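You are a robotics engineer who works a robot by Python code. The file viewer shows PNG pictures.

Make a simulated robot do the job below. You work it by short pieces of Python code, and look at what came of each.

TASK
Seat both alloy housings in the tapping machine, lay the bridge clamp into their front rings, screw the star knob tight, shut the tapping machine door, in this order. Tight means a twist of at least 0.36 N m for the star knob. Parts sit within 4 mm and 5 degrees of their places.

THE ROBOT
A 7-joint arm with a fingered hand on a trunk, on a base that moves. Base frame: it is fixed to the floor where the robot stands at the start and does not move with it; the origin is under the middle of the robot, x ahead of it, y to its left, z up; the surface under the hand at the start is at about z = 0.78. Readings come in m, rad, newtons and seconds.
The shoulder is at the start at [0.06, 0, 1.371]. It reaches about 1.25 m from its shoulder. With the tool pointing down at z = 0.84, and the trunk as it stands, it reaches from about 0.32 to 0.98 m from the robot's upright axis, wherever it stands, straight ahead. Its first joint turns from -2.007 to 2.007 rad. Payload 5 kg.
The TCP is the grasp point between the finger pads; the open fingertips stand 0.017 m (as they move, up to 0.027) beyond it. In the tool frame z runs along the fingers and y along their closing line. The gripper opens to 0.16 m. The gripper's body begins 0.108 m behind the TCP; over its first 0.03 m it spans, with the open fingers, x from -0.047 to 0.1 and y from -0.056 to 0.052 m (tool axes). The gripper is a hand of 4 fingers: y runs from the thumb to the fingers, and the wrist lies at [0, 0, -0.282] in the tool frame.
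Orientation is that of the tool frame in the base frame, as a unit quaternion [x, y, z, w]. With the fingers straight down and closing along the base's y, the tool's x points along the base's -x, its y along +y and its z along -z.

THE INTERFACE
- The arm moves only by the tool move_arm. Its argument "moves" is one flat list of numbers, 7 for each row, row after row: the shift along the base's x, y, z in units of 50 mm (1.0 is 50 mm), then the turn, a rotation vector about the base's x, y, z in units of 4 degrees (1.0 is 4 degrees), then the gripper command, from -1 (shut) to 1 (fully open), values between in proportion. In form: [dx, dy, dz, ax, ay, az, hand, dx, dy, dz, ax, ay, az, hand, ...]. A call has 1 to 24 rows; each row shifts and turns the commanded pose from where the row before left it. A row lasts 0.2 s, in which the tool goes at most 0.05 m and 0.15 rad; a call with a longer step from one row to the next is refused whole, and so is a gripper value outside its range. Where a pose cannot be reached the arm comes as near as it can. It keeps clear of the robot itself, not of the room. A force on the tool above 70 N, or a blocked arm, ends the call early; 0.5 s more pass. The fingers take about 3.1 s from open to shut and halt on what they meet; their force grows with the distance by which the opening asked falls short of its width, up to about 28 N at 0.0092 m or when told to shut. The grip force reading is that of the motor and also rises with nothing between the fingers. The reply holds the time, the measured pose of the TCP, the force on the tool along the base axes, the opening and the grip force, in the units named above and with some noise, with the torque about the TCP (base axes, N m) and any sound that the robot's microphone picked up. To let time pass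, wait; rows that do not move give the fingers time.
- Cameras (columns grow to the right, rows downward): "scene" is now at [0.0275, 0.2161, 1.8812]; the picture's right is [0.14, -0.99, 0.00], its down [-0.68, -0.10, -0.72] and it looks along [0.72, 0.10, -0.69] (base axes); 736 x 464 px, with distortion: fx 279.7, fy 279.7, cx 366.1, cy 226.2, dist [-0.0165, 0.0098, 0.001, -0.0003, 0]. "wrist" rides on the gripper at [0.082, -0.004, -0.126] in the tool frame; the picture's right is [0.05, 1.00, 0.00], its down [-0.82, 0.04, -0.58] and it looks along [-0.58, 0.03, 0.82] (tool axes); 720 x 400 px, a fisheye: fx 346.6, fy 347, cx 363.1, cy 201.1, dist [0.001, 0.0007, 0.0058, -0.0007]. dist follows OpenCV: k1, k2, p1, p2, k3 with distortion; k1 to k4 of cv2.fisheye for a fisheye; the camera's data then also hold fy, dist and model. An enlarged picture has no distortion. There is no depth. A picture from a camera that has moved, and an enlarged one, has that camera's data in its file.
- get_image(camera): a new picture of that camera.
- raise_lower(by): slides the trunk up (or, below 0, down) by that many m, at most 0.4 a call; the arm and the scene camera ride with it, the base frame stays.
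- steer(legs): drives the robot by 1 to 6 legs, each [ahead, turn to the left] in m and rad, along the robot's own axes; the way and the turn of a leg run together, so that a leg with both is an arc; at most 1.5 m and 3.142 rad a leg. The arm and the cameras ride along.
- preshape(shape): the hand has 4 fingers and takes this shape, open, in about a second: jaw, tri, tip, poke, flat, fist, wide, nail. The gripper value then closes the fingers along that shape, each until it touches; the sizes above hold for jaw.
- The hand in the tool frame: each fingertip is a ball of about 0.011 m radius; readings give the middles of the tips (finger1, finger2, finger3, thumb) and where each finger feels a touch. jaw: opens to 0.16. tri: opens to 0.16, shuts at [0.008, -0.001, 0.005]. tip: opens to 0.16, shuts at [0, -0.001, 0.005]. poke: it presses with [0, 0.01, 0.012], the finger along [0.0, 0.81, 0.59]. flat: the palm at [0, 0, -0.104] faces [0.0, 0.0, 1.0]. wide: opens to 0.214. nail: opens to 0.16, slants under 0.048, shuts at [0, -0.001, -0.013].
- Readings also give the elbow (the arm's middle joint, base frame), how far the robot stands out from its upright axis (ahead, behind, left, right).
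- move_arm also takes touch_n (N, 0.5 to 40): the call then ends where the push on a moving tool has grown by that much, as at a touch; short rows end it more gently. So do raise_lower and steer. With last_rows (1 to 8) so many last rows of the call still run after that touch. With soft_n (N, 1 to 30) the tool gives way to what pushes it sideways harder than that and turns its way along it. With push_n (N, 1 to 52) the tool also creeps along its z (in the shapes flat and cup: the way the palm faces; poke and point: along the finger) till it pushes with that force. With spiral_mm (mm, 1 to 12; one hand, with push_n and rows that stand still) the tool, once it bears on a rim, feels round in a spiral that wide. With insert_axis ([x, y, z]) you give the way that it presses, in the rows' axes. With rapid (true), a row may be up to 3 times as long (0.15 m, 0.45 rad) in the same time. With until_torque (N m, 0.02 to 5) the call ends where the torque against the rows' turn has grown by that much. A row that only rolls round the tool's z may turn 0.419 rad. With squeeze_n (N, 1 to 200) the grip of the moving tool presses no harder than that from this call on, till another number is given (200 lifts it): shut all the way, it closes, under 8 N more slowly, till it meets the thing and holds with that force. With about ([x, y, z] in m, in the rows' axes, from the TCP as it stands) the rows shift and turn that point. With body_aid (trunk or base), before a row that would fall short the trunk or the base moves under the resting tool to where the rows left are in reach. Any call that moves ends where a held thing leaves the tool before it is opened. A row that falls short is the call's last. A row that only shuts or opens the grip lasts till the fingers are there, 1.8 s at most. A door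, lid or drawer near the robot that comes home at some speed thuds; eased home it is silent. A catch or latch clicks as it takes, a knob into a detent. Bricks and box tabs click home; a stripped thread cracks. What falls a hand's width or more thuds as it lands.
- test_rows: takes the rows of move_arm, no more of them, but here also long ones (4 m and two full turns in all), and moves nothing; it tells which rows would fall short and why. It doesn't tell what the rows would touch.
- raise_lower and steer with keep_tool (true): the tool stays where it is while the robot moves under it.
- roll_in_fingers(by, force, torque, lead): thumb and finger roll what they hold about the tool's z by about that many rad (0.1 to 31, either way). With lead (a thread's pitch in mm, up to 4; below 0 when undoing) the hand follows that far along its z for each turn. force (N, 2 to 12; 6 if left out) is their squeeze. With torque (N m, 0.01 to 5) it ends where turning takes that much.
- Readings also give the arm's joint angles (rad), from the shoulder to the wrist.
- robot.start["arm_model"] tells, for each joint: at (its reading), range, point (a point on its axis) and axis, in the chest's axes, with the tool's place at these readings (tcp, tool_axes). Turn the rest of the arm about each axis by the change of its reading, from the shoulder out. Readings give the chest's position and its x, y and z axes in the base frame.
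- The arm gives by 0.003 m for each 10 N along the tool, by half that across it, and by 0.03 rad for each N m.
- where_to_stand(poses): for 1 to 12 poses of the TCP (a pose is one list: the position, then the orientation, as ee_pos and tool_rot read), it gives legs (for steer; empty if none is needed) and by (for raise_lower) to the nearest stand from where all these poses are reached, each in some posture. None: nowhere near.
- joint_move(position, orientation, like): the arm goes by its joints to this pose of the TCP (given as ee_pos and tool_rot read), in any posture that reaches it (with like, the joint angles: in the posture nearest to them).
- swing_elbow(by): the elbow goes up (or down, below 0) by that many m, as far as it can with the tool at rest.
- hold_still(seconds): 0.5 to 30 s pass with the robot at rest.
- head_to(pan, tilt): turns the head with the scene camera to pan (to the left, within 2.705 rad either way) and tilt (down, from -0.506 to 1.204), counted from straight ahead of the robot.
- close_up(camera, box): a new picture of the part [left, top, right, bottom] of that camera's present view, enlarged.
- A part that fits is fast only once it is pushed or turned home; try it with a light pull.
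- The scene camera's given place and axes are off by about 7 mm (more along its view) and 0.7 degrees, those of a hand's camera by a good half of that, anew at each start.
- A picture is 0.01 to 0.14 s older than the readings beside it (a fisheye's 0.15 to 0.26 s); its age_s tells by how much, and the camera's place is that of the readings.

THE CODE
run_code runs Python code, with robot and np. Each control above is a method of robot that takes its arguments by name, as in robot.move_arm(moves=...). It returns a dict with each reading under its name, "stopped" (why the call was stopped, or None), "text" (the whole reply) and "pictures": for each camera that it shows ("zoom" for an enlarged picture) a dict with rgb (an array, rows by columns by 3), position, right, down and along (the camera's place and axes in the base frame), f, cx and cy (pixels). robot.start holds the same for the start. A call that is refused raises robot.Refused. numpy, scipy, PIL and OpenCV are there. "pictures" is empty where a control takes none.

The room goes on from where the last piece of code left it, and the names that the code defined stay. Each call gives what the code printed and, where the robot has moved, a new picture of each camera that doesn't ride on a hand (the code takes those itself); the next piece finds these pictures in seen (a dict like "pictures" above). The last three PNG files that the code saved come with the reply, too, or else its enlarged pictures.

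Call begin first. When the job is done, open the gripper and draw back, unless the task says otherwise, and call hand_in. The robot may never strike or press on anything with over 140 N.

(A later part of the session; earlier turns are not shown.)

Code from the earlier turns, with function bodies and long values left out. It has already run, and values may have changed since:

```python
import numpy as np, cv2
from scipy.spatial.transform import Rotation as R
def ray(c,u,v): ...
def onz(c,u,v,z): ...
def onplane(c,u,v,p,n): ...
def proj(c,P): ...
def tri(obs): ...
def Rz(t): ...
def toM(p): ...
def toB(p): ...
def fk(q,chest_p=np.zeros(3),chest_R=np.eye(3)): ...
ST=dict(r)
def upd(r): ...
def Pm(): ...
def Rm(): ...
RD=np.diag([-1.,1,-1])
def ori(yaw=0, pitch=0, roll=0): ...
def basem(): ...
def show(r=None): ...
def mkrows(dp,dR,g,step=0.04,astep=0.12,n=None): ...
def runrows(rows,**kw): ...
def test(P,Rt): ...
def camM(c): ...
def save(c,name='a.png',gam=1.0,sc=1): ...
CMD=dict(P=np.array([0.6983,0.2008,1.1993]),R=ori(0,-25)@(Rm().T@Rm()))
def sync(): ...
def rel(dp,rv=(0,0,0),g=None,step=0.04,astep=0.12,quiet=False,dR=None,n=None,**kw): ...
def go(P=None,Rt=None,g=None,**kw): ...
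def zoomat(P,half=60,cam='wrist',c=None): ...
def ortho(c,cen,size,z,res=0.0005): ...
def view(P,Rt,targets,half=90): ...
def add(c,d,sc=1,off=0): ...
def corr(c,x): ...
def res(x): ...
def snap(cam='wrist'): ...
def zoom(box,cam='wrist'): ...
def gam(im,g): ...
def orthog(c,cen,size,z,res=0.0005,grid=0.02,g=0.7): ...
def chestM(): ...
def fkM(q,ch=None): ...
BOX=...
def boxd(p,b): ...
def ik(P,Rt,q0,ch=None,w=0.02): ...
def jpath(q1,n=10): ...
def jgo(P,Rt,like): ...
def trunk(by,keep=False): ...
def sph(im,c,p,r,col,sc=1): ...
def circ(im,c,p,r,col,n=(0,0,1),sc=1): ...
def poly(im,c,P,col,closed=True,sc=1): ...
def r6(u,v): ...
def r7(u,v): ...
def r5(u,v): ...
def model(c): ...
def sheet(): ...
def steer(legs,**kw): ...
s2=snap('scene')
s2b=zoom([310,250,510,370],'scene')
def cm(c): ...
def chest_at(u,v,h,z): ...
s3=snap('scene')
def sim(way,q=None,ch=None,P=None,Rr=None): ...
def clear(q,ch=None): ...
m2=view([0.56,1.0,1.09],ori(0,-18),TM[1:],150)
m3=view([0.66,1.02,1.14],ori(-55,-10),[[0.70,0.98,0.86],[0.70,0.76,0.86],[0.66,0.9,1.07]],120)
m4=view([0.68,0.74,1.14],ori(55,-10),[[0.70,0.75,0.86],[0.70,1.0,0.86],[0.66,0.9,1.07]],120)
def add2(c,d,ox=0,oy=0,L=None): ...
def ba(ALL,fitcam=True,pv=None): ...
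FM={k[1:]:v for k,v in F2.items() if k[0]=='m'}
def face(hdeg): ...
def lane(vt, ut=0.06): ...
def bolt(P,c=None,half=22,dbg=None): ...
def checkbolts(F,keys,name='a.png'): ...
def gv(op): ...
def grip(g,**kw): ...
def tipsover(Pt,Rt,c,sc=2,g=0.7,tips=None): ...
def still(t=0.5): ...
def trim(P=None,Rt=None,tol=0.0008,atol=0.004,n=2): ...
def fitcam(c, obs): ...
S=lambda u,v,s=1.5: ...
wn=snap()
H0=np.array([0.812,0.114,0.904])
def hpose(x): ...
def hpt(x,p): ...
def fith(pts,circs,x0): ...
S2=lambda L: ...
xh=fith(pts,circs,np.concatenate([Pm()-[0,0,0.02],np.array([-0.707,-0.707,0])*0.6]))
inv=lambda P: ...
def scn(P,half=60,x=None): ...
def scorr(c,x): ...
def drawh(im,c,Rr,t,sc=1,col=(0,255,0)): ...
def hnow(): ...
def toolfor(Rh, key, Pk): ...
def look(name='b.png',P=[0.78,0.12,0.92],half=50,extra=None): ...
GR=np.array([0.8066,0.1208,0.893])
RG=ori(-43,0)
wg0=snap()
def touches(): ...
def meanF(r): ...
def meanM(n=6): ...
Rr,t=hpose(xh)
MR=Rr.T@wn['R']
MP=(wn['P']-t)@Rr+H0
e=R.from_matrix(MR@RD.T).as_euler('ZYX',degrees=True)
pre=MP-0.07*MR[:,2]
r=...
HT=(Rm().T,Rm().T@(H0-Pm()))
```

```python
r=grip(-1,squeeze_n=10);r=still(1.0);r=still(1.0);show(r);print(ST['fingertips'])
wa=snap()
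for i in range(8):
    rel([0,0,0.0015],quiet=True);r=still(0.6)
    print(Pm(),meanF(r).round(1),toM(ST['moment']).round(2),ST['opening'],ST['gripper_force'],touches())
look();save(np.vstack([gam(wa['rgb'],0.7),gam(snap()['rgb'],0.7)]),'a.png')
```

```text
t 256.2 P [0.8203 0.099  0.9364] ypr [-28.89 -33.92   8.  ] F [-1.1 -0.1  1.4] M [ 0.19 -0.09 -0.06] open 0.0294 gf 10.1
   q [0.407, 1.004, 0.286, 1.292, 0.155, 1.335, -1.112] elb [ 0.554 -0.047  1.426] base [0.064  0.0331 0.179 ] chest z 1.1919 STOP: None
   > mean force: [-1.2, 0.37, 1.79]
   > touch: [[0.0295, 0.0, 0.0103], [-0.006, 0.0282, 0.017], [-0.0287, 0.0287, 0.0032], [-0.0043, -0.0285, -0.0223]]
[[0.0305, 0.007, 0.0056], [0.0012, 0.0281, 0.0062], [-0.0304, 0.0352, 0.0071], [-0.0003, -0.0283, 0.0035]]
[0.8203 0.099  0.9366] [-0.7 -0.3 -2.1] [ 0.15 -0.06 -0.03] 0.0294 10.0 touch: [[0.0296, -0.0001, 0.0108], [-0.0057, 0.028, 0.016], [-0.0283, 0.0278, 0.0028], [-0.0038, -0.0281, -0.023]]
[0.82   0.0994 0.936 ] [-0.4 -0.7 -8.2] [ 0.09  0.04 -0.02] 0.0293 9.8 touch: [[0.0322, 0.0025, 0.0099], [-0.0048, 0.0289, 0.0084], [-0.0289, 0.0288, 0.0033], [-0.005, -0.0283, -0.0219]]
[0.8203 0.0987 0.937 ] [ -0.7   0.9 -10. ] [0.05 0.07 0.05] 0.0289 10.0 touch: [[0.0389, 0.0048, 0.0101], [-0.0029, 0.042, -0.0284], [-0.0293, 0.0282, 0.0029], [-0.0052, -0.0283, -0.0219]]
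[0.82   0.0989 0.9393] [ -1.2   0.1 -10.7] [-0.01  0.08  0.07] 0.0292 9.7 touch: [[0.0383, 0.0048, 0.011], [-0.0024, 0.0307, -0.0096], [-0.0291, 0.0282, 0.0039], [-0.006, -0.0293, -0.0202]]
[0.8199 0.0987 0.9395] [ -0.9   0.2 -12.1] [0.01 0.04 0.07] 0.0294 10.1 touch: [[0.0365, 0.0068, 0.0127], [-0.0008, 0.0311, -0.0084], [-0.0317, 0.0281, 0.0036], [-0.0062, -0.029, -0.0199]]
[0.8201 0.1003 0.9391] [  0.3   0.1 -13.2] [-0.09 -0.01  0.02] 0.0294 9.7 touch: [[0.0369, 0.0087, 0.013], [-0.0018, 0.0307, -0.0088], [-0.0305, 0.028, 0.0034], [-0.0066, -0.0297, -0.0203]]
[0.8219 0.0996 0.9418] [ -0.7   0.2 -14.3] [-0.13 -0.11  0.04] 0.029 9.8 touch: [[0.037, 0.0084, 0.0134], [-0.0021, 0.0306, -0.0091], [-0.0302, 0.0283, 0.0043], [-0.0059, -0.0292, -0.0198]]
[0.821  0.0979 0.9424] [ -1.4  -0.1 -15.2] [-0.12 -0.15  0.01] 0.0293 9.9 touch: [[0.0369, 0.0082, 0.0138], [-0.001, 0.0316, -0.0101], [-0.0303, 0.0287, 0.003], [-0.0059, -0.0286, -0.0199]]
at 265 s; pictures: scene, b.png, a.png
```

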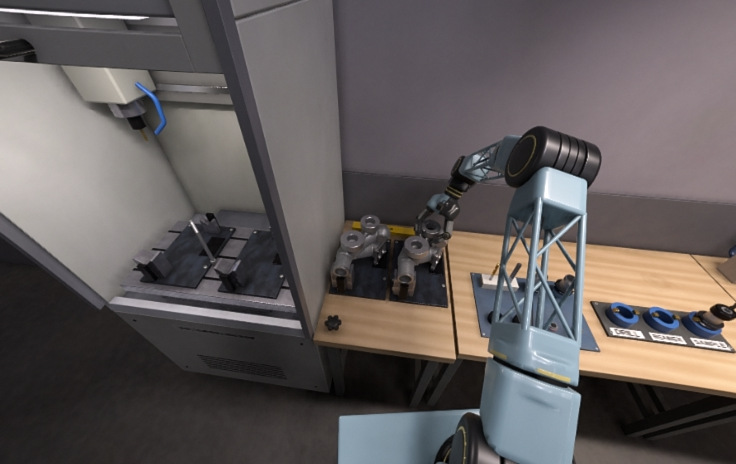

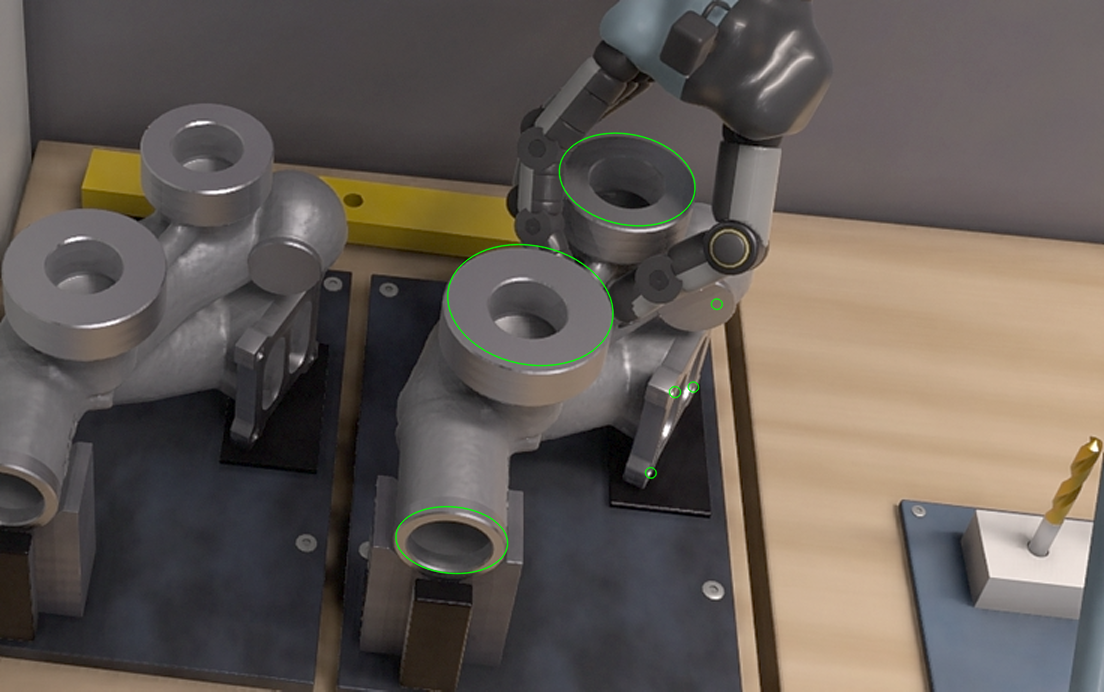

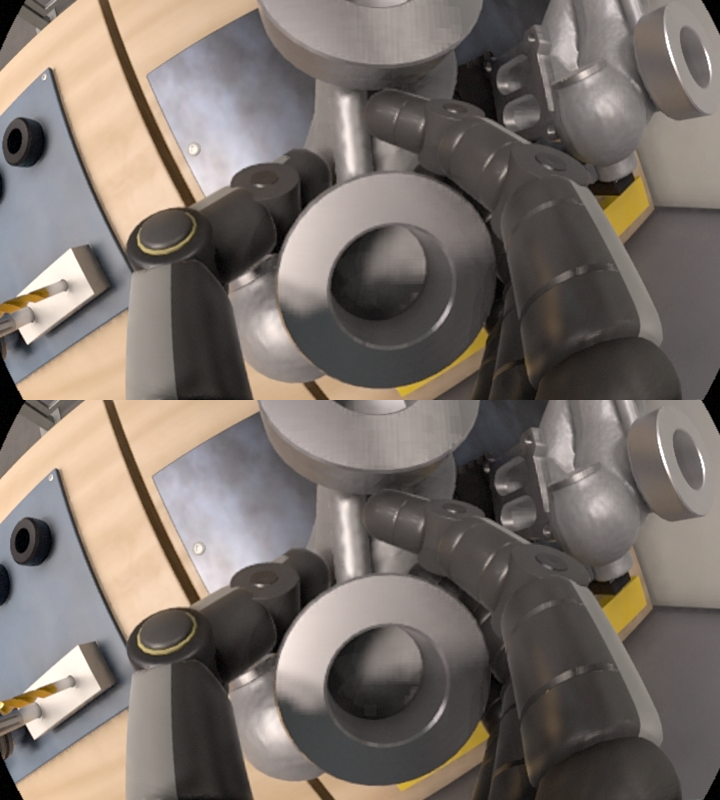

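```python
r=grip(-1,squeeze_n=200);r=still(1.0);show(r);print(ST['fingertips'])
wa=snap()
for i in range(5):
    rel([0,0,0.003],quiet=True);r=still(0.8)
    print(Pm(),meanF(r).round(1),toM(ST['moment']).round(2),ST['opening'],ST['gripper_force'],touches())
print(meanM())
look();save(np.vstack([gam(wa['rgb'],0.7),gam(snap()['rgb'],0.7)]),'a.png')
```

```text
t 266.3 P [0.8209 0.098  0.9422] ypr [-29.25 -33.67   7.23] F [ -2.1  -0.2 -14.2] M [-0.11 -0.03 -0.07] open 0.029 gf 28.1
   q [0.405, 0.991, 0.284, 1.293, 0.152, 1.344, -1.103] elb [ 0.551 -0.044  1.429] base [0.064  0.0331 0.179 ] chest z 1.1919 STOP: None
   > mean force: [-1.94, 0.72, -14.63]
   > touch: [[0.0371, 0.0079, 0.0143], [-0.0009, 0.0309, -0.0104], [-0.0299, 0.0281, 0.0024], [-0.0063, -0.0283, -0.0213]]
[[0.0294, 0.0059, 0.0047], [0.0012, 0.0259, 0.0058], [-0.0296, 0.0351, 0.0059], [0.0, -0.0267, 0.0039]]
[0.8201 0.099  0.9454] [ -1.9   0.2 -14.6] [-0.15 -0.13 -0.02] 0.029 28.2 touch: [[0.0377, 0.0081, 0.0147], [-0.0008, 0.0307, -0.0098], [-0.0294, 0.0283, 0.0028], [-0.0065, -0.0284, -0.0217]]
[0.8213 0.0987 0.9525] [ -3.    0.1 -14.3] [-0.19 -0.04 -0.04] 0.0289 28.3 touch: [[0.0369, 0.0071, 0.013], [-0.0015, 0.0311, -0.01], [-0.03, 0.028, 0.0026], [-0.0061, -0.0274, -0.0211]]
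[0.8207 0.0986 0.9558] [ -2.3   0.3 -15.1] [-0.13 -0.01 -0.01] 0.0289 27.7 touch: [[0.0368, 0.0069, 0.0133], [-0.0008, 0.0312, -0.0103], [-0.0296, 0.0282, 0.003], [-0.0063, -0.0277, -0.0208]]
[0.8209 0.0988 0.9577] [ -2.2   0.  -14.7] [-0.13 -0.06 -0.01] 0.0289 27.8 touch: [[0.0359, 0.007, 0.0129], [-0.0014, 0.031, -0.0096], [-0.0297, 0.029, 0.0031], [-0.0064, -0.0282, -0.0211]]
[0.8207 0.0988 0.9626] [ -2.8  -0.4 -14.6] [-0.15  0.01 -0.03] 0.029 28.1 touch: [[0.038, 0.007, 0.0129], [-0.001, 0.0312, -0.0103], [-0.0295, 0.0285, 0.0032], [-0.006, -0.0285, -0.0209]]
[-0.1382 -0.004  -0.025 ]
at 276 s; pictures: scene, b.png, a.png
```

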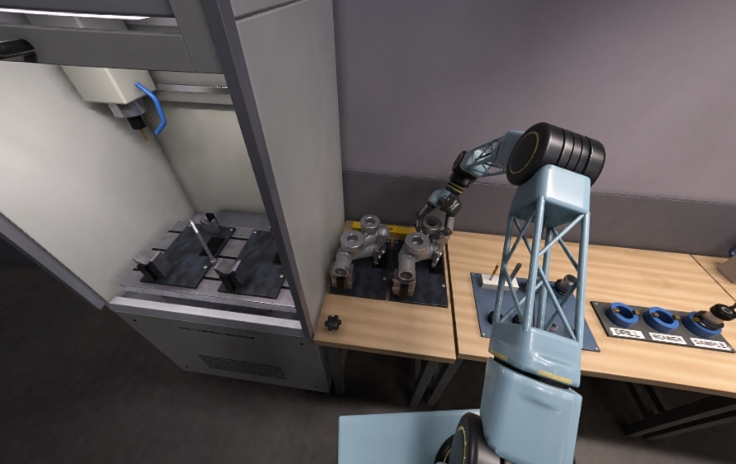

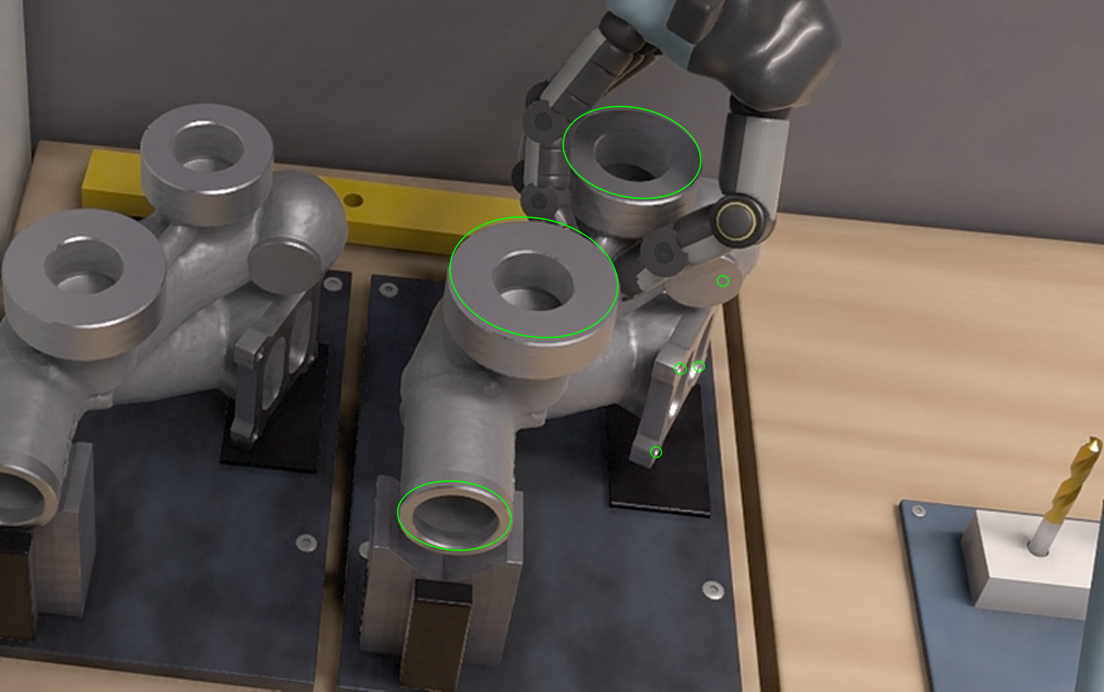

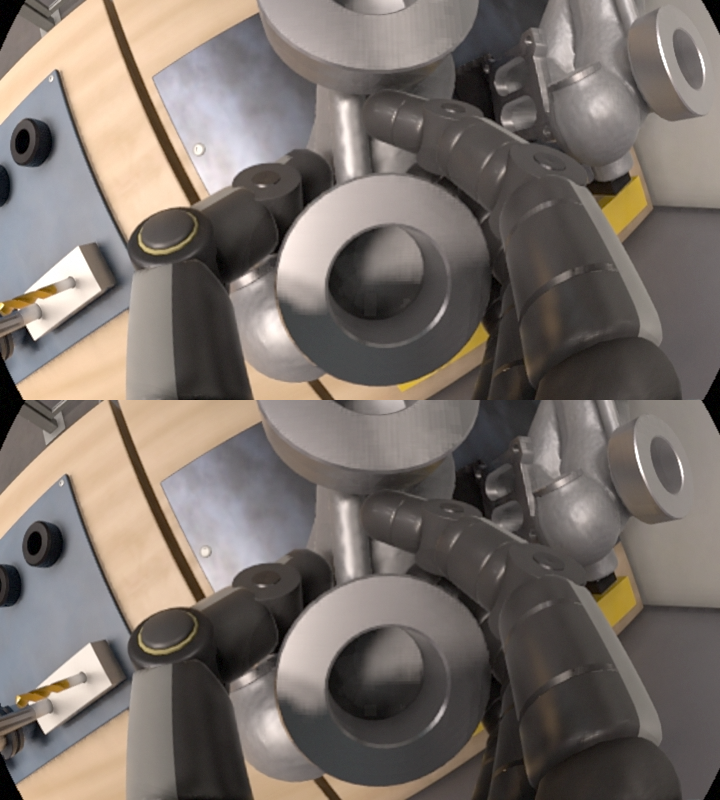

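```python
for d in ([-0.0015,0,0],[-0.0015,0,0.002],[0,0,0.004],[0,0,0.004],[0,0,0.004]):
    rel(d,quiet=True);r=still(0.8)
    print(Pm(),meanF(r).round(1),toM(ST['moment']).round(2),ST['opening'],ST['gripper_force'],touches())
print(meanM())
look();save(np.vstack([gam(wa['rgb'],0.7),gam(snap()['rgb'],0.7)]),'a.png')
```

```text
[0.8207 0.098  0.962 ] [  0.1  -0.5 -14.6] [-0.18 -0.26  0.  ] 0.029 27.9 touch: [[0.0373, 0.0068, 0.0132], [-0.0011, 0.0306, -0.0089], [-0.0298, 0.0279, 0.003], [-0.0057, -0.0285, -0.0214]]
[0.8174 0.0986 0.9637] [ -0.1  -0.1 -14.7] [-0.16 -0.28 -0.02] 0.029 28.3 touch: [[0.0367, 0.007, 0.0134], [-0.0013, 0.0306, -0.0091], [-0.0303, 0.0285, 0.003], [-0.0059, -0.0282, -0.0207]]
[0.8178 0.0979 0.9691] [  0.1  -0.3 -14.5] [-0.14 -0.27  0.  ] 0.0284 27.4 touch: [[0.0367, 0.0068, 0.0128], [-0.0005, 0.0315, -0.0096], [-0.0296, 0.0283, 0.0037], [-0.0063, -0.0281, -0.0212]]
[0.8176 0.098  0.9718] [ -0.1   0.1 -14.8] [-0.16 -0.3  -0.03] 0.0286 27.7 touch: [[0.037, 0.0072, 0.0134], [-0.001, 0.0312, -0.0092], [-0.0303, 0.028, 0.0031], [-0.0061, -0.0282, -0.0211]]
[0.8173 0.0994 0.9764] [  0.    0.  -14.6] [-0.14 -0.27 -0.02] 0.0286 28.0 touch: [[0.0372, 0.0066, 0.0127], [-0.0007, 0.031, -0.0101], [-0.0303, 0.028, 0.0024], [-0.0056, -0.0285, -0.0213]]
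[-0.1581 -0.2523 -0.005 ]
at 287 s; pictures: scene, b.png, a.png
```

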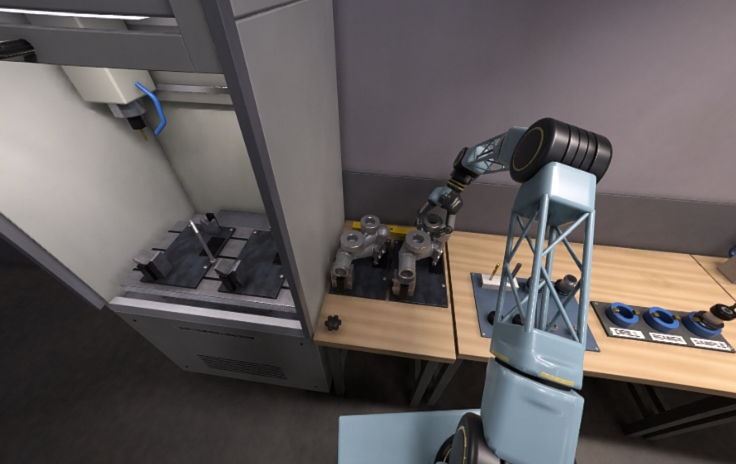

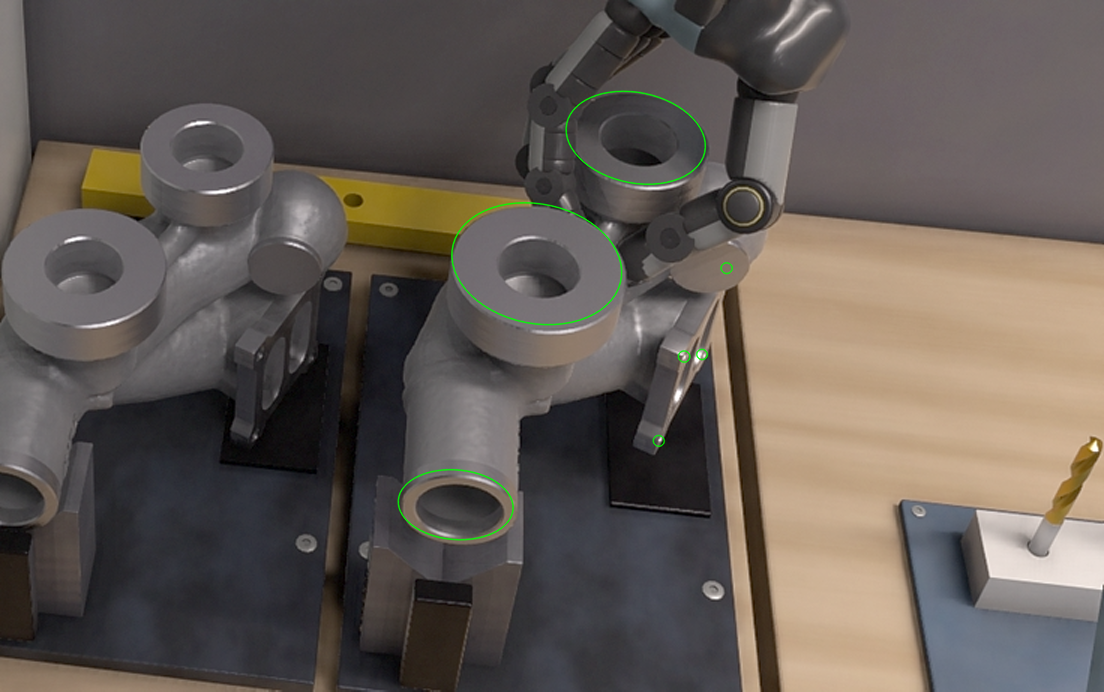

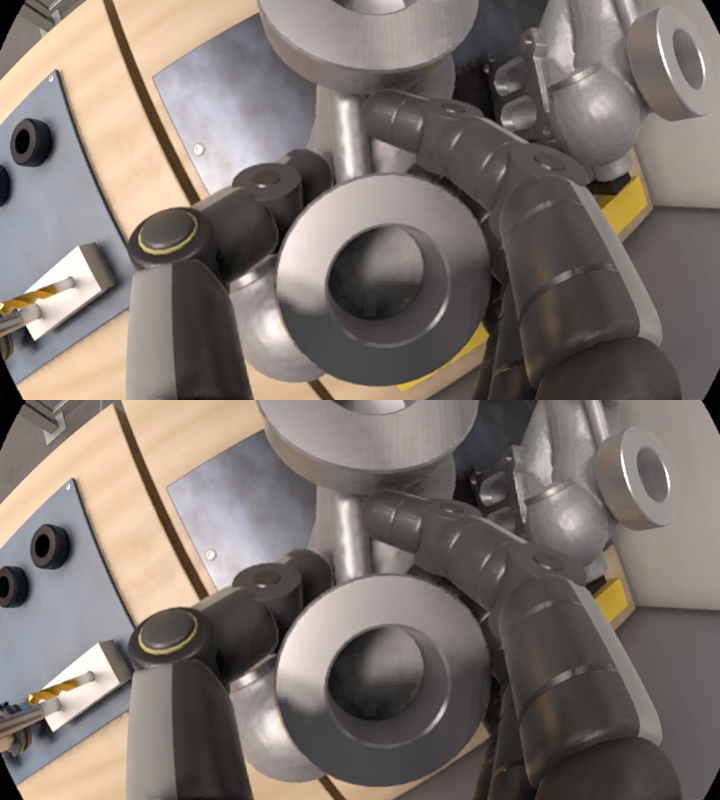

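```python
wref=snap()
HS=np.array([(0.66,0.165,0.896,0.032),(0.70,0.165,0.896,0.03),(0.76,0.16,0.895,0.035),(0.81,0.115,0.9,0.034),(0.859,0.035,0.915,0.035),(0.75,0.137,0.96,0.045),(0.851,0.085,0.96,0.04),(0.91,0.08,0.885,0.025),(0.785,0.05,0.805,0.012),(0.86,0.02,0.805,0.012),(0.785,0.05,0.88,0.012),(0.80,0.09,0.85,0.028)])
HELD=[None]
BOX.update({'vR':([0.55,0.73,0.8],[0.62,0.81,0.952]),'vL':([0.55,1.03,0.8],[0.62,1.11,0.952]),'hL':([0.64,0.23,0.78],[0.94,0.44,0.98]),'taps':([0.68,-0.3,0.78],[0.82,-0.05,0.93])})
def clear(q,ch=None,skip=()):
    tcp,Rt,pts,ax=fkM(q,ch);out=[]
    ue=pts[1]+ax[2]*np.dot(pts[3]-pts[1],ax[2]); fe=pts[5]+ax[4]*np.dot(pts[3]-pts[5],ax[4])
    segs=[('upper',pts[1],ue,0.07),('elbow',pts[3],pts[3],0.1),('fore',fe,pts[5],0.055),('wrist',pts[5],pts[5],0.07),('hand',pts[5],tcp-0.1*Rt[:,2],0.055),('cam',tcp+Rt@[0.08,0,-0.13],tcp+Rt@[0.08,0,-0.13],0.03)]
    for n,a,b,rad in segs:
        P=a+np.linspace(0,1,16)[:,None]*(b-a)
        for k,bx in BOX.items():
            if k not in SKIP: out.append((round(float(boxd(P,bx).min()-rad),3),n,k))
    if HELD[0] is not None:
        P=HELD[0][:,:3]@Rt.T+tcp
        for k,bx in BOX.items():
            if k not in SKIP: out.append((round(float((boxd(P,bx)-HELD[0][:,3]).min()),3),'held',k))
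    return sorted(out)[0]
SKIP=set()
def holdh(): HELD[0]=np.hstack([(HS[:,:3]-H0)@HT[0].T+HT[1],HS[:,3:]])
holdh()
RL=CMD['R'].copy()
RY=lambda d,Rr:Rz(np.radians(d))@Rr
way=[([0.815,0.099,1.13],RL),([0.62,0.10,1.13],RY(-15,RL)),([0.475,0.115,1.13],RY(-35,RL))]
q=sim(way)
b=basem()
print([clear(q,chest_at(b[0],b[1],h,ST['chest position'][2])) for h in np.radians([10,25,40,55,70,90])])
for zs in (1.05,1.0):
  q2,e=ik(np.array([0.475,0.115,1.13]),RY(-35,RL),q,chest_at(b[0],b[1],b[2],zs));print(q2.round(2),e)
  print([clear(q2,chest_at(0.06,0.78,h,zs)) for h in np.radians([5,15,25,40,55,70,90])])
```

```text
[0.815 0.099 1.13 ] q [ 0.42  0.79  0.31  1.25  0.18  1.58 -1.03] elb [ 0.5  -0.04  1.52] clr 0.034 ('held', 'hL') min|q6| 1.43 err 0.0
[0.62 0.1  1.13] q [ 0.56  0.38  0.3   1.94  0.38  1.24 -1.04] elb [ 0.34 -0.03  1.64] clr 0.083 ('held', 'taps') min|q6| 1.24 err 0.0
[0.475 0.115 1.13 ] q [ 0.64  0.05  0.26  2.39  0.61  1.06 -1.02] elb [0.19 0.02 1.69] clr 0.122 ('held', 'hL') min|q6| 1.06 err 0.0
[(0.177, 'held', 'hL'), (0.138, 'held', 'wallR'), (0.124, 'held', 'wallR'), (0.083, 'held', 'wallR'), (0.063, 'wrist', 'wallR'), (0.176, 'wrist', 'wallR')]
[ 0.65 -0.14  0.23  2.22  0.57  1.39 -0.86] 4.495514008228071e-10
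[(0.091, 'wrist', 'wallR'), (0.092, 'fore', 'handle'), (0.094, 'fore', 'handle'), (0.104, 'fore', 'handle'), (0.11, 'held', 'wallL'), (0.085, 'wrist', 'wallL'), (0.18, 'wrist', 'wallL')]
[ 0.65 -0.18  0.23  2.14  0.57  1.5  -0.81] 5.54437424814185e-10
[(0.091, 'wrist', 'wallR'), (0.093, 'held', 'vR'), (0.112, 'held', 'stud'), (0.126, 'fore', 'handle'), (0.11, 'held', 'wallL'), (0.085, 'wrist', 'wallL'), (0.18, 'wrist', 'wallL')]
at 287 s; pictures: none, as the robot has not moved
```

```python
def chk(r=None):
    r=still(0.6);print(Pm(),meanF(r).round(1),toM(ST['moment']).round(2),ST['opening'],touches(),'elb',toM(ST['elbow']).round(2),clear(ST['joint angles']))
for P,Rt in way:
    r=go(P,Rt,step=0.012,astep=0.03,quiet=True);chk()
    if r.get('stopped') or abs(ST['opening']-0.0286)>0.003: break
save(np.vstack([gam(wref['rgb'],0.7),gam(snap()['rgb'],0.7)]),'a.png');print(ST['stands out'])
```

```text
[0.8149 0.099  1.1293] [  0.1  -0.1 -14.8] [-0.18 -0.31  0.02] 0.0287 touch: [[0.0369, 0.0072, 0.0134], [-0.0026, 0.0305, -0.0058], [-0.0307, 0.0285, 0.0025], [-0.0066, -0.028, -0.0209]] elb [ 0.49 -0.04  1.51] (0.058, 'wrist', 'back')
[0.6197 0.0983 1.1282] [ -0.2   0.4 -14.8] [-0.22 -0.23  0.  ] 0.0287 touch: [[0.0366, 0.0077, 0.0127], [-0.003, 0.0287, -0.0023], [-0.03, 0.027, 0.0032], [-0.0064, -0.0272, -0.0209]] elb [ 0.33 -0.03  1.64] (0.091, 'held', 'taps')
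[0.4746 0.1149 1.1288] [  0.2  -0.1 -14.5] [-0.29 -0.11 -0.02] 0.0289 touch: [[0.0374, 0.0069, 0.0132], [-0.0031, 0.0288, -0.0014], [-0.0302, 0.0285, 0.0022], [-0.006, -0.0276, -0.0207]] elb [0.19 0.02 1.69] (0.179, 'held', 'hL')
[0.511, 0.31, 0.35, 0.35]
at 298 s; pictures: scene, a.png
```

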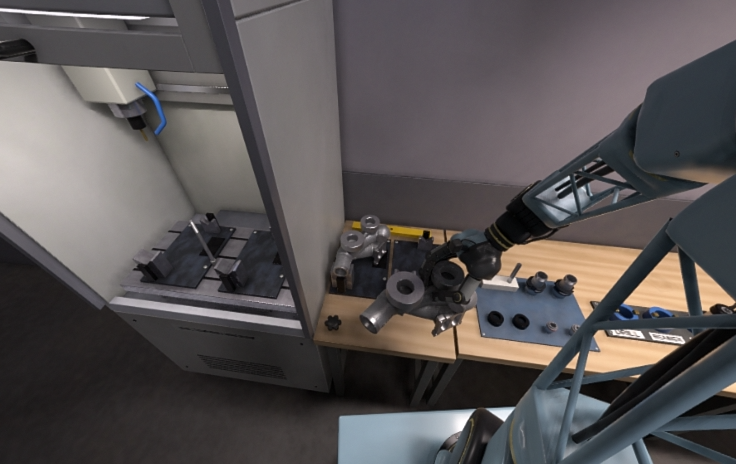

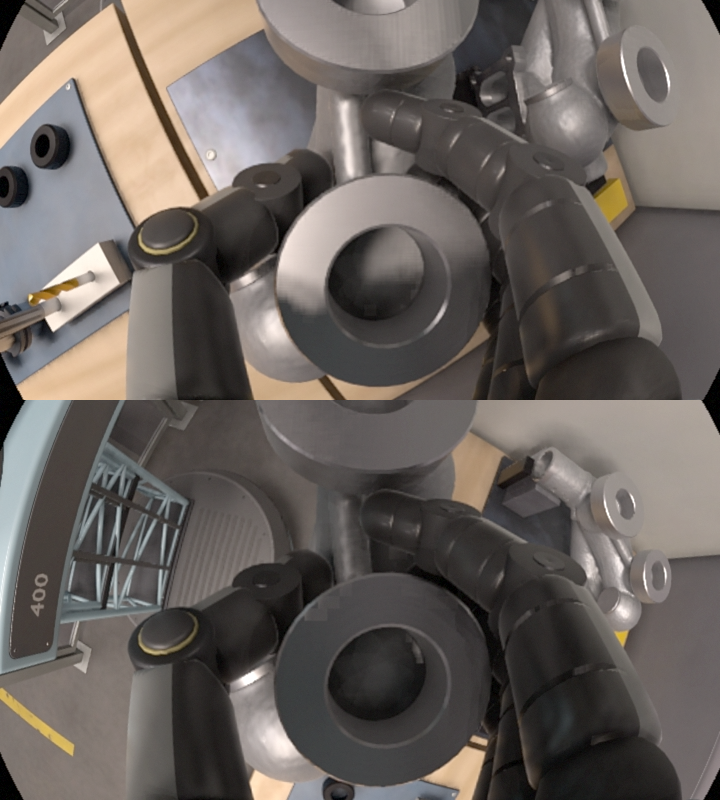

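```python
trunk(-0.17,keep=True);chk()
b=basem()
print([clear(ST['joint angles'],chest_at(b[0],b[1],h,ST['chest position'][2])) for h in np.radians([10,25,40,55,63,70,78,90])])
```

```text
t 300.3 P [0.4745 0.1153 1.1297] ypr [-64.04 -33.48   7.45] F [  0.3   0.3 -15. ] M [-0.27 -0.15 -0.03] open 0.0289 gf 28.0
   q [0.67, -0.091, 0.267, 2.288, 0.583, 1.285, -0.911] elb [0.122 0.053 1.597] base [0.064  0.0331 0.179 ] chest z 1.0978 STOP: None
   > touch: [[0.0366, 0.0072, 0.0137], [-0.0037, 0.0282, 0.0003], [-0.0304, 0.0279, 0.003], [-0.0058, -0.0272, -0.0204]]
   > out of reach, approached as far as the arm can: row 1
[0.4745 0.1153 1.1293] [ -0.3  -0.1 -14.8] [-0.3  -0.13 -0.03] 0.0289 touch: [[0.0363, 0.0071, 0.013], [-0.0026, 0.0285, -0.0002], [-0.0305, 0.0275, 0.0032], [-0.0064, -0.0277, -0.0208]] elb [0.12 0.05 1.6 ] (0.179, 'held', 'hL')
[(0.177, 'held', 'hL'), (0.138, 'held', 'wallR'), (0.125, 'held', 'wallR'), (0.084, 'held', 'wallR'), (0.063, 'wrist', 'wallR'), (0.063, 'wrist', 'wallR'), (0.095, 'wrist', 'wallR'), (0.176, 'wrist', 'wallR')]
at 301 s; pictures: scene
```

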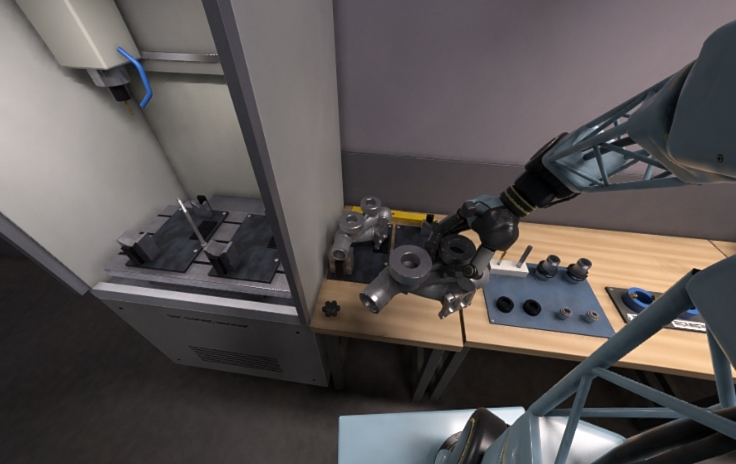

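```python
print([clear(ST['joint angles'],chest_at(0.06,0.78,h,ST['chest position'][2])) for h in np.radians([5,10,15,25,40,55,63,70,90])])
face(50);chk()
face(90);chk()
save(np.vstack([gam(wref['rgb'],0.7),gam(snap()['rgb'],0.7)]),'a.png')
```

```text
[(0.072, 'fore', 'handle'), (0.068, 'fore', 'handle'), (0.067, 'fore', 'handle'), (0.069, 'fore', 'handle'), (0.08, 'fore', 'handle'), (0.104, 'fore', 'handle'), (0.09, 'wrist', 'wallL'), (0.084, 'wrist', 'wallL'), (0.181, 'wrist', 'wallL')]
t 303.4 P [0.3213 0.364  1.1304] ypr [-23.24 -33.66   7.36] F [ -0.6  -0.2 -14. ] M [-0.17 -0.28 -0.01] open 0.0289 gf 27.4
   q [0.67, -0.087, 0.265, 2.288, 0.581, 1.285, -0.913] elb [0.095 0.09  1.602] base [0.062  0.0327 0.89  ] chest z 1.0978 STOP: None
   > touch: [[0.0372, 0.0074, 0.0127], [-0.0027, 0.0289, 0.0006], [-0.0296, 0.028, 0.0021], [-0.0066, -0.028, -0.0206]]
[0.3213 0.3639 1.1303] [ -0.1  -0.1 -14.9] [-0.12 -0.28  0.01] 0.0289 touch: [[0.0377, 0.0074, 0.0126], [-0.0034, 0.0295, 0.0003], [-0.0302, 0.0275, 0.0036], [-0.0059, -0.0277, -0.0207]] elb [0.09 0.09 1.6 ] (0.093, 'held', 'wallR')
t 306.3 P [0.0527 0.4531 1.1303] ypr [ 16.1  -33.72   7.27] F [  0.    0.6 -14.7] M [ 0.1  -0.3   0.01] open 0.0289 gf 28.0
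   q [0.67, -0.087, 0.264, 2.286, 0.581, 1.285, -0.913] elb [0.05  0.095 1.604] base [0.0627 0.0313 1.579 ] chest z 1.0978 STOP: None
   > touch: [[0.036, 0.0071, 0.0134], [-0.0031, 0.0285, -0.0004], [-0.03, 0.0284, 0.003], [-0.0058, -0.0284, -0.0212]]
[0.0528 0.453  1.1303] [  0.1  -0.1 -14.9] [ 0.12 -0.31  0.01] 0.0289 touch: [[0.036, 0.0069, 0.0129], [-0.003, 0.0292, -0.0008], [-0.0303, 0.0274, 0.0029], [-0.0049, -0.0276, -0.0216]] elb [0.05 0.1  1.6 ] (0.178, 'wrist', 'wallR')
at 307 s; pictures: scene, a.png
```

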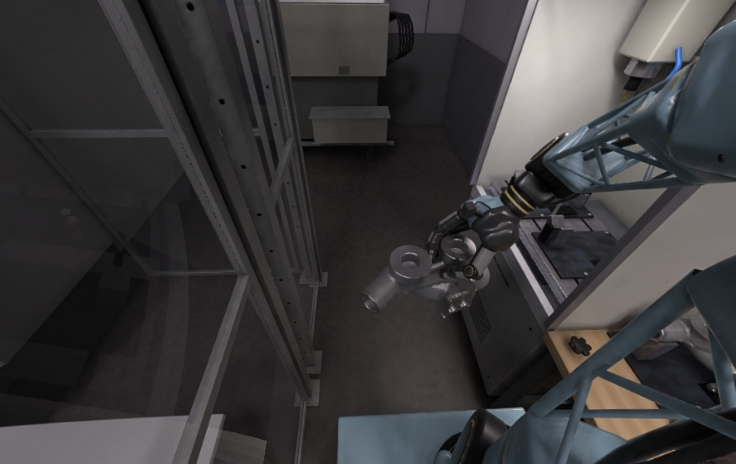

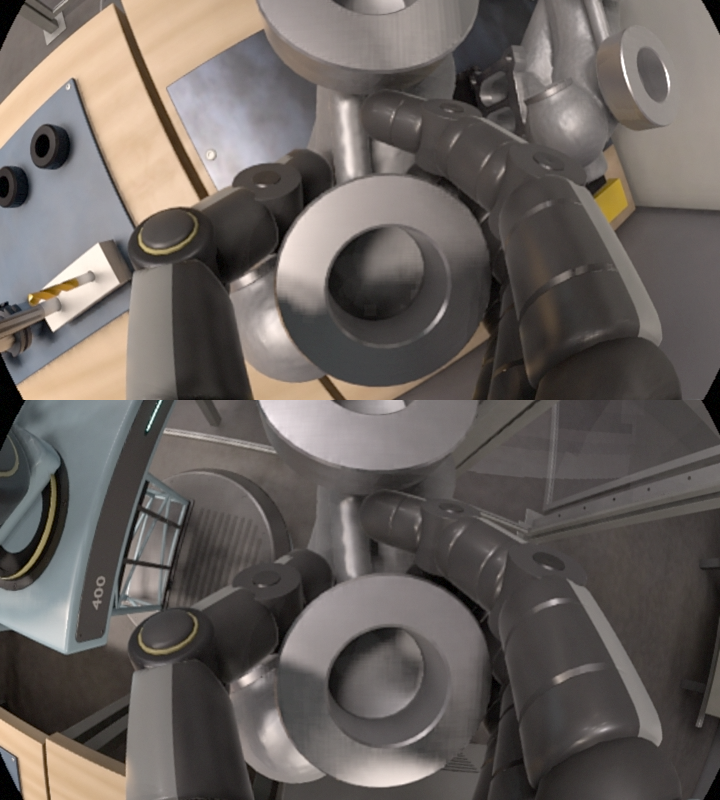

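```python
lane(0.785);chk()
b=basem()
cl=[clear(ST['joint angles'],chest_at(b[0],b[1],h,ST['chest position'][2])) for h in np.radians([5,10,15,25,40,55,63,70,90])];print(cl)
if min(c[0] for c in cl)>0.05:
    face(45);face(8);chk()
upd(robot.head_to(pan=-0.35,tilt=0.7))
save(np.vstack([gam(wref['rgb'],0.7),gam(snap()['rgb'],0.7)]),'a.png')
```

```text
t 309.9 P [0.0551 0.9141 1.1299] ypr [ 15.56 -33.64   7.47] F [  0.2   0.5 -14.6] M [ 0.09 -0.33  0.  ] open 0.0287 gf 27.8
   q [0.67, -0.087, 0.265, 2.288, 0.581, 1.285, -0.913] elb [0.05  0.557 1.598] base [0.0617 0.4892 1.569 ] chest z 1.0992 STOP: None
   > touch: [[0.0357, 0.0067, 0.0126], [-0.0027, 0.0281, 0.0014], [-0.0307, 0.0275, 0.0028], [-0.0059, -0.0283, -0.021]]
t 311.8 P [0.0573 1.2132 1.13  ] ypr [ 15.49 -33.75   7.2 ] F [ -0.5   0.5 -14.7] M [ 0.07 -0.28  0.01] open 0.0287 gf 28.0
   q [0.67, -0.086, 0.265, 2.286, 0.581, 1.285, -0.913] elb [0.051 0.856 1.602] base [0.0617 0.7897 1.566 ] chest z 1.0991 STOP: None
   > touch: [[0.0358, 0.0066, 0.0131], [-0.003, 0.0275, 0.0031], [-0.0296, 0.028, 0.003], [-0.0063, -0.0272, -0.0209]]
[0.0567 1.2109 1.129 ] [ -0.3   0.3 -14.6] [ 0.08 -0.29 -0.01] 0.0287 touch: [[0.0362, 0.0066, 0.0131], [-0.0033, 0.0279, 0.0019], [-0.0307, 0.0281, 0.0031], [-0.0056, -0.0282, -0.0214]] elb [0.05 0.86 1.6 ] (0.175, 'wrist', 'wallL')
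[(0.068, 'fore', 'handle'), (0.065, 'fore', 'handle'), (0.064, 'fore', 'handle'), (0.066, 'fore', 'handle'), (0.077, 'fore', 'handle'), (0.099, 'held', 'wallL'), (0.079, 'wrist', 'wallL'), (0.075, 'wrist', 'wallL'), (0.177, 'wrist', 'wallL')]
t 315.0 P [0.3576 1.089  1.1285] ypr [-29.87 -33.68   7.31] F [ -0.2  -0.6 -14. ] M [-0.19 -0.3   0.03] open 0.0287 gf 27.8
   q [0.67, -0.087, 0.264, 2.286, 0.581, 1.285, -0.913] elb [0.103 0.843 1.596] base [0.0641 0.7876 0.777 ] chest z 1.0996 STOP: None
   > touch: [[0.0358, 0.0074, 0.0131], [-0.0036, 0.0277, 0.0014], [-0.0297, 0.0277, 0.003], [-0.0065, -0.0275, -0.0206]]
t 317.3 P [0.4775 0.8599 1.129 ] ypr [-65.71 -33.73   7.47] F [ -0.4   0.3 -15.4] M [-0.32 -0.14 -0.03] open 0.028 gf 28.3
   q [0.67, -0.089, 0.264, 2.288, 0.581, 1.286, -0.913] elb [0.122 0.809 1.601] base [0.0601 0.7887 0.147 ] chest z 1.0995 STOP: None
   > touch: [[0.0365, 0.0072, 0.013], [-0.0031, 0.0273, 0.0024], [-0.0306, 0.028, 0.0032], [-0.0063, -0.0277, -0.0203]]
[0.4775 0.8602 1.129 ] [ -0.1  -0.1 -14.7] [-0.25 -0.1   0.02] 0.028 touch: [[0.036, 0.0074, 0.0131], [-0.0036, 0.0279, 0.0027], [-0.0298, 0.0278, 0.0025], [-0.0061, -0.0278, -0.0205]] elb [0.12 0.81 1.6 ] (0.065, 'fore', 'handle')
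at 319 s; pictures: scene, a.png
```

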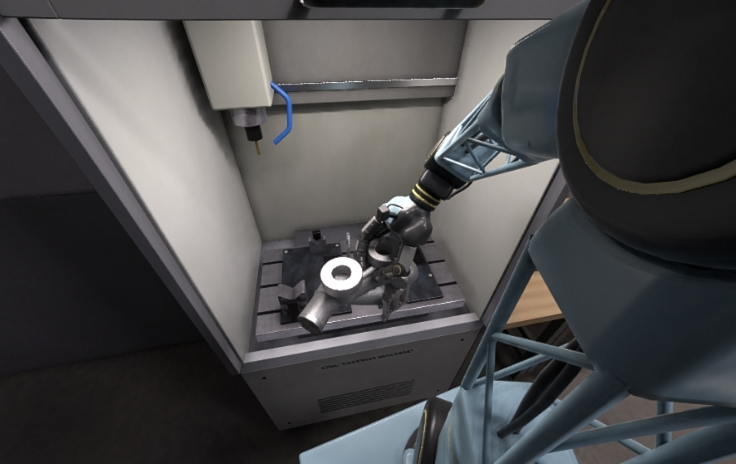

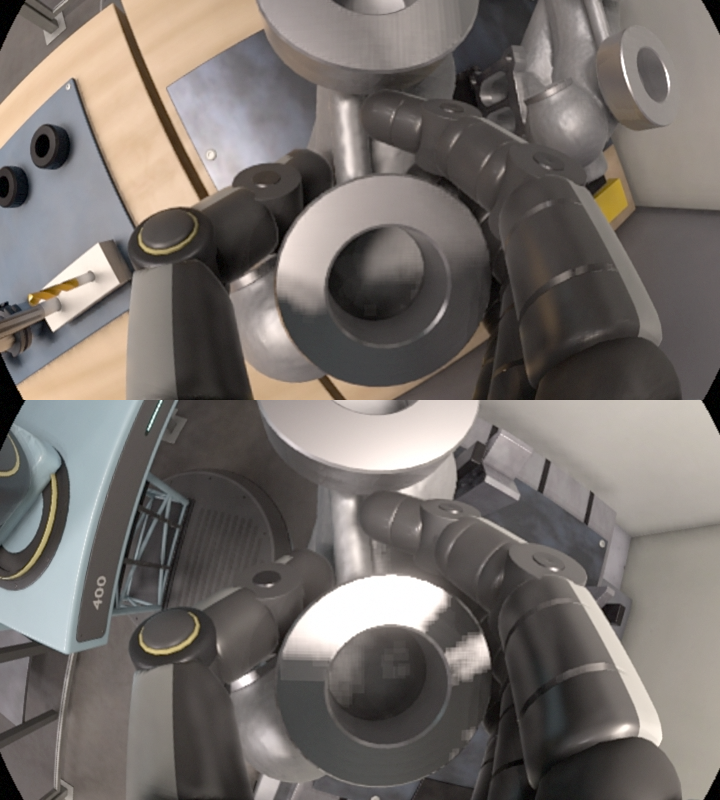

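```python
s4=snap('scene')
s2bc,x2b=fitcam(s2b,[(FM['Lbl'],S(254,159)),(FM['Lfr'],S(430,412)),(FM['Rbl'],S(613,233)),(np.array([0.844,0.612,0.856]),S(862,285)),(np.array([0.6388,0.6115,0.856]),S(869,517)),(FM['stud'],S(491,180))])
print('corner BR',tri([(s2bc,*S(979,238)),(m3['z'][1],1305-720,632)]))
print('corner BL',tri([(s2bc,*S(189,84)),(m4['z'][1],783-720,598),(m2['z'][0],1323-720,621)]))
s3c=scorr(s3,x2b);s2c=scorr(s2,x2b)
for p in [(557,126),(552,132),(549,144)]: print('rail',onplane(s3c,*p,[0,0.49,0],[0,1,0]))
for p in [(458,78),(457,86),(456,98)]: print('rail',onplane(s4,*p,[0,0.49,0],[0,1,0]))
print('tap',tri([(s3c,354,163),(s2c,355,201),(s4,259,154)]))
print('nozzle',tri([(s3c,369,156),(s4,275,143)]),tri([(s3c,386,137),(s4,289,130)]))
print('spindle box FR',tri([(s3c,373,125),(s4,270,106)]),'FL',tri([(s3c,328,123),(s4,213,109)]))
save(s4,'a.png',0.7,2)
```

```text
camfit [ 0.0122  0.0005  0.0093 -0.0153  0.011   0.0052] [ 0.3  0.5 -0.   0.3 -0.6  0.1  0.3  0.  -0.2 -0.1  0.2 -0.9]
corner BR (array([1.0254, 0.487 , 0.7508]), array([0.0016, 0.0016]))
corner BL (array([1.0263, 1.231 , 0.7496]), array([0.0027, 0.0018, 0.002 ]))
rail [0.962  0.49   1.4033]
rail [0.984  0.49   1.3787]
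rail [0.9695 0.49   1.3444]
rail [0.9541 0.49   1.4062]
rail [0.9507 0.49   1.3838]
rail [0.9422 0.49   1.3498]
tap (array([0.8787, 1.1214, 1.2392]), array([0.0021, 0.0034, 0.0052]))
nozzle (array([0.9316, 1.0788, 1.2502]), array([0.0013, 0.0013])) (array([0.8989, 1.0197, 1.3191]), array([0.018, 0.018]))
spindle box FR (array([0.9586, 1.0734, 1.3552]), array([0.0007, 0.0007])) FL (array([0.8396, 1.1966, 1.3868]), array([0.0036, 0.0036]))
at 319 s; pictures: a.png
```

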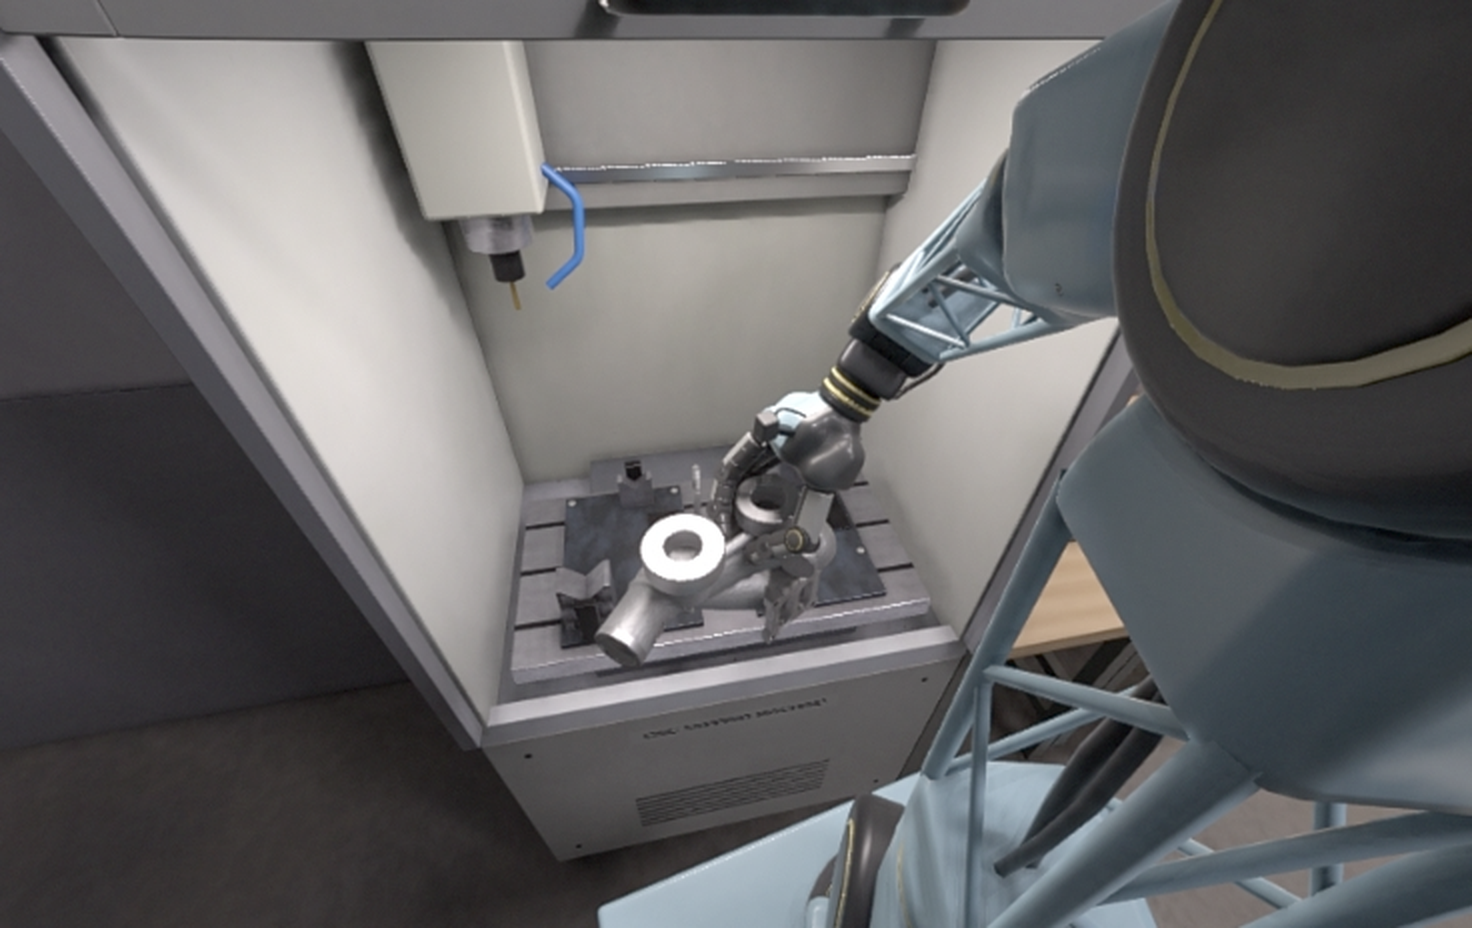

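```python
BOX.update({'wallR':([0.46,0.46,0],[1.1,0.492,2.6]),'wallL':([0.46,1.228,0],[1.1,1.30,2.6]),'mback':([1.02,0.47,0],[1.1,1.3,2]),'rail':([0.94,0.47,1.34],[1.1,1.3,1.7]),'mbase':([0.47,0.47,0],[1.1,1.3,0.80]),'table':([0.52,0.52,0.8],[0.87,1.2,0.856]),'tap':([0.85,1.01,1.235],[0.94,1.15,1.4])})
DR=np.array([0.741-0.828,0.708-0.1046,0.0625]);DL=np.array([0.7402-0.828,1.0093-0.1046,0.0625])
TGT=np.array([0.8175,0.0988,0.9385])+DR;print(TGT)
P,Rt=[0.53,0.80,1.115],RY(-10,RL)
q=sim([(P,Rt)])
b=basem();ch=chest_at(b[0],b[1],b[2],0.99)
q,e=ik(np.array(P),Rt,q,ch);print(q,e,clear(q,ch))
sim([([0.58,0.71,1.11],RL),([0.66,0.703,1.10],RL),(TGT+[-0.005,0,0.085],RL),(TGT+[-0.005,0,0.04],RL)],q,ch,np.array(P),Rt);
```

```text
[0.7305 0.7022 1.001 ]
[0.53  0.8   1.115] q [ 0.65  0.17  0.29  2.04  0.33  1.42 -1.19] elb [0.24 0.75 1.58] clr 0.015 ('fore', 'handle') min|q6| 1.33 err 0.0
[ 0.6572  0.078   0.2866  1.8898  0.3486  1.6529 -1.1242] 2.9255936114760884e-10 (0.025, 'held', 'vR')
[0.58 0.71 1.11] q [ 0.69  0.25  0.27  1.68  0.2   1.75 -1.31] elb [0.27 0.72 1.46] clr 0.039 ('held', 'vR') min|q6| 1.7 err 0.0
[0.66  0.703 1.1  ] q [ 0.64  0.42  0.27  1.48  0.18  1.79 -1.25] elb [0.34 0.69 1.43] clr 0.034 ('wrist', 'wallR') min|q6| 1.77 err 0.0
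[0.7255 0.7022 1.086 ] q [ 0.59  0.56  0.27  1.29  0.17  1.83 -1.2 ] elb [0.39 0.68 1.39] clr 0.029 ('wrist', 'rail') min|q6| 1.83 err 0.0
[0.7255 0.7022 1.041 ] q [ 0.59  0.58  0.27  1.35  0.16  1.75 -1.22] elb [0.4  0.68 1.39] clr 0.017 ('held', 'vR') min|q6| 1.75 err 0.0
at 319 s; pictures: none, as the robot has not moved
```

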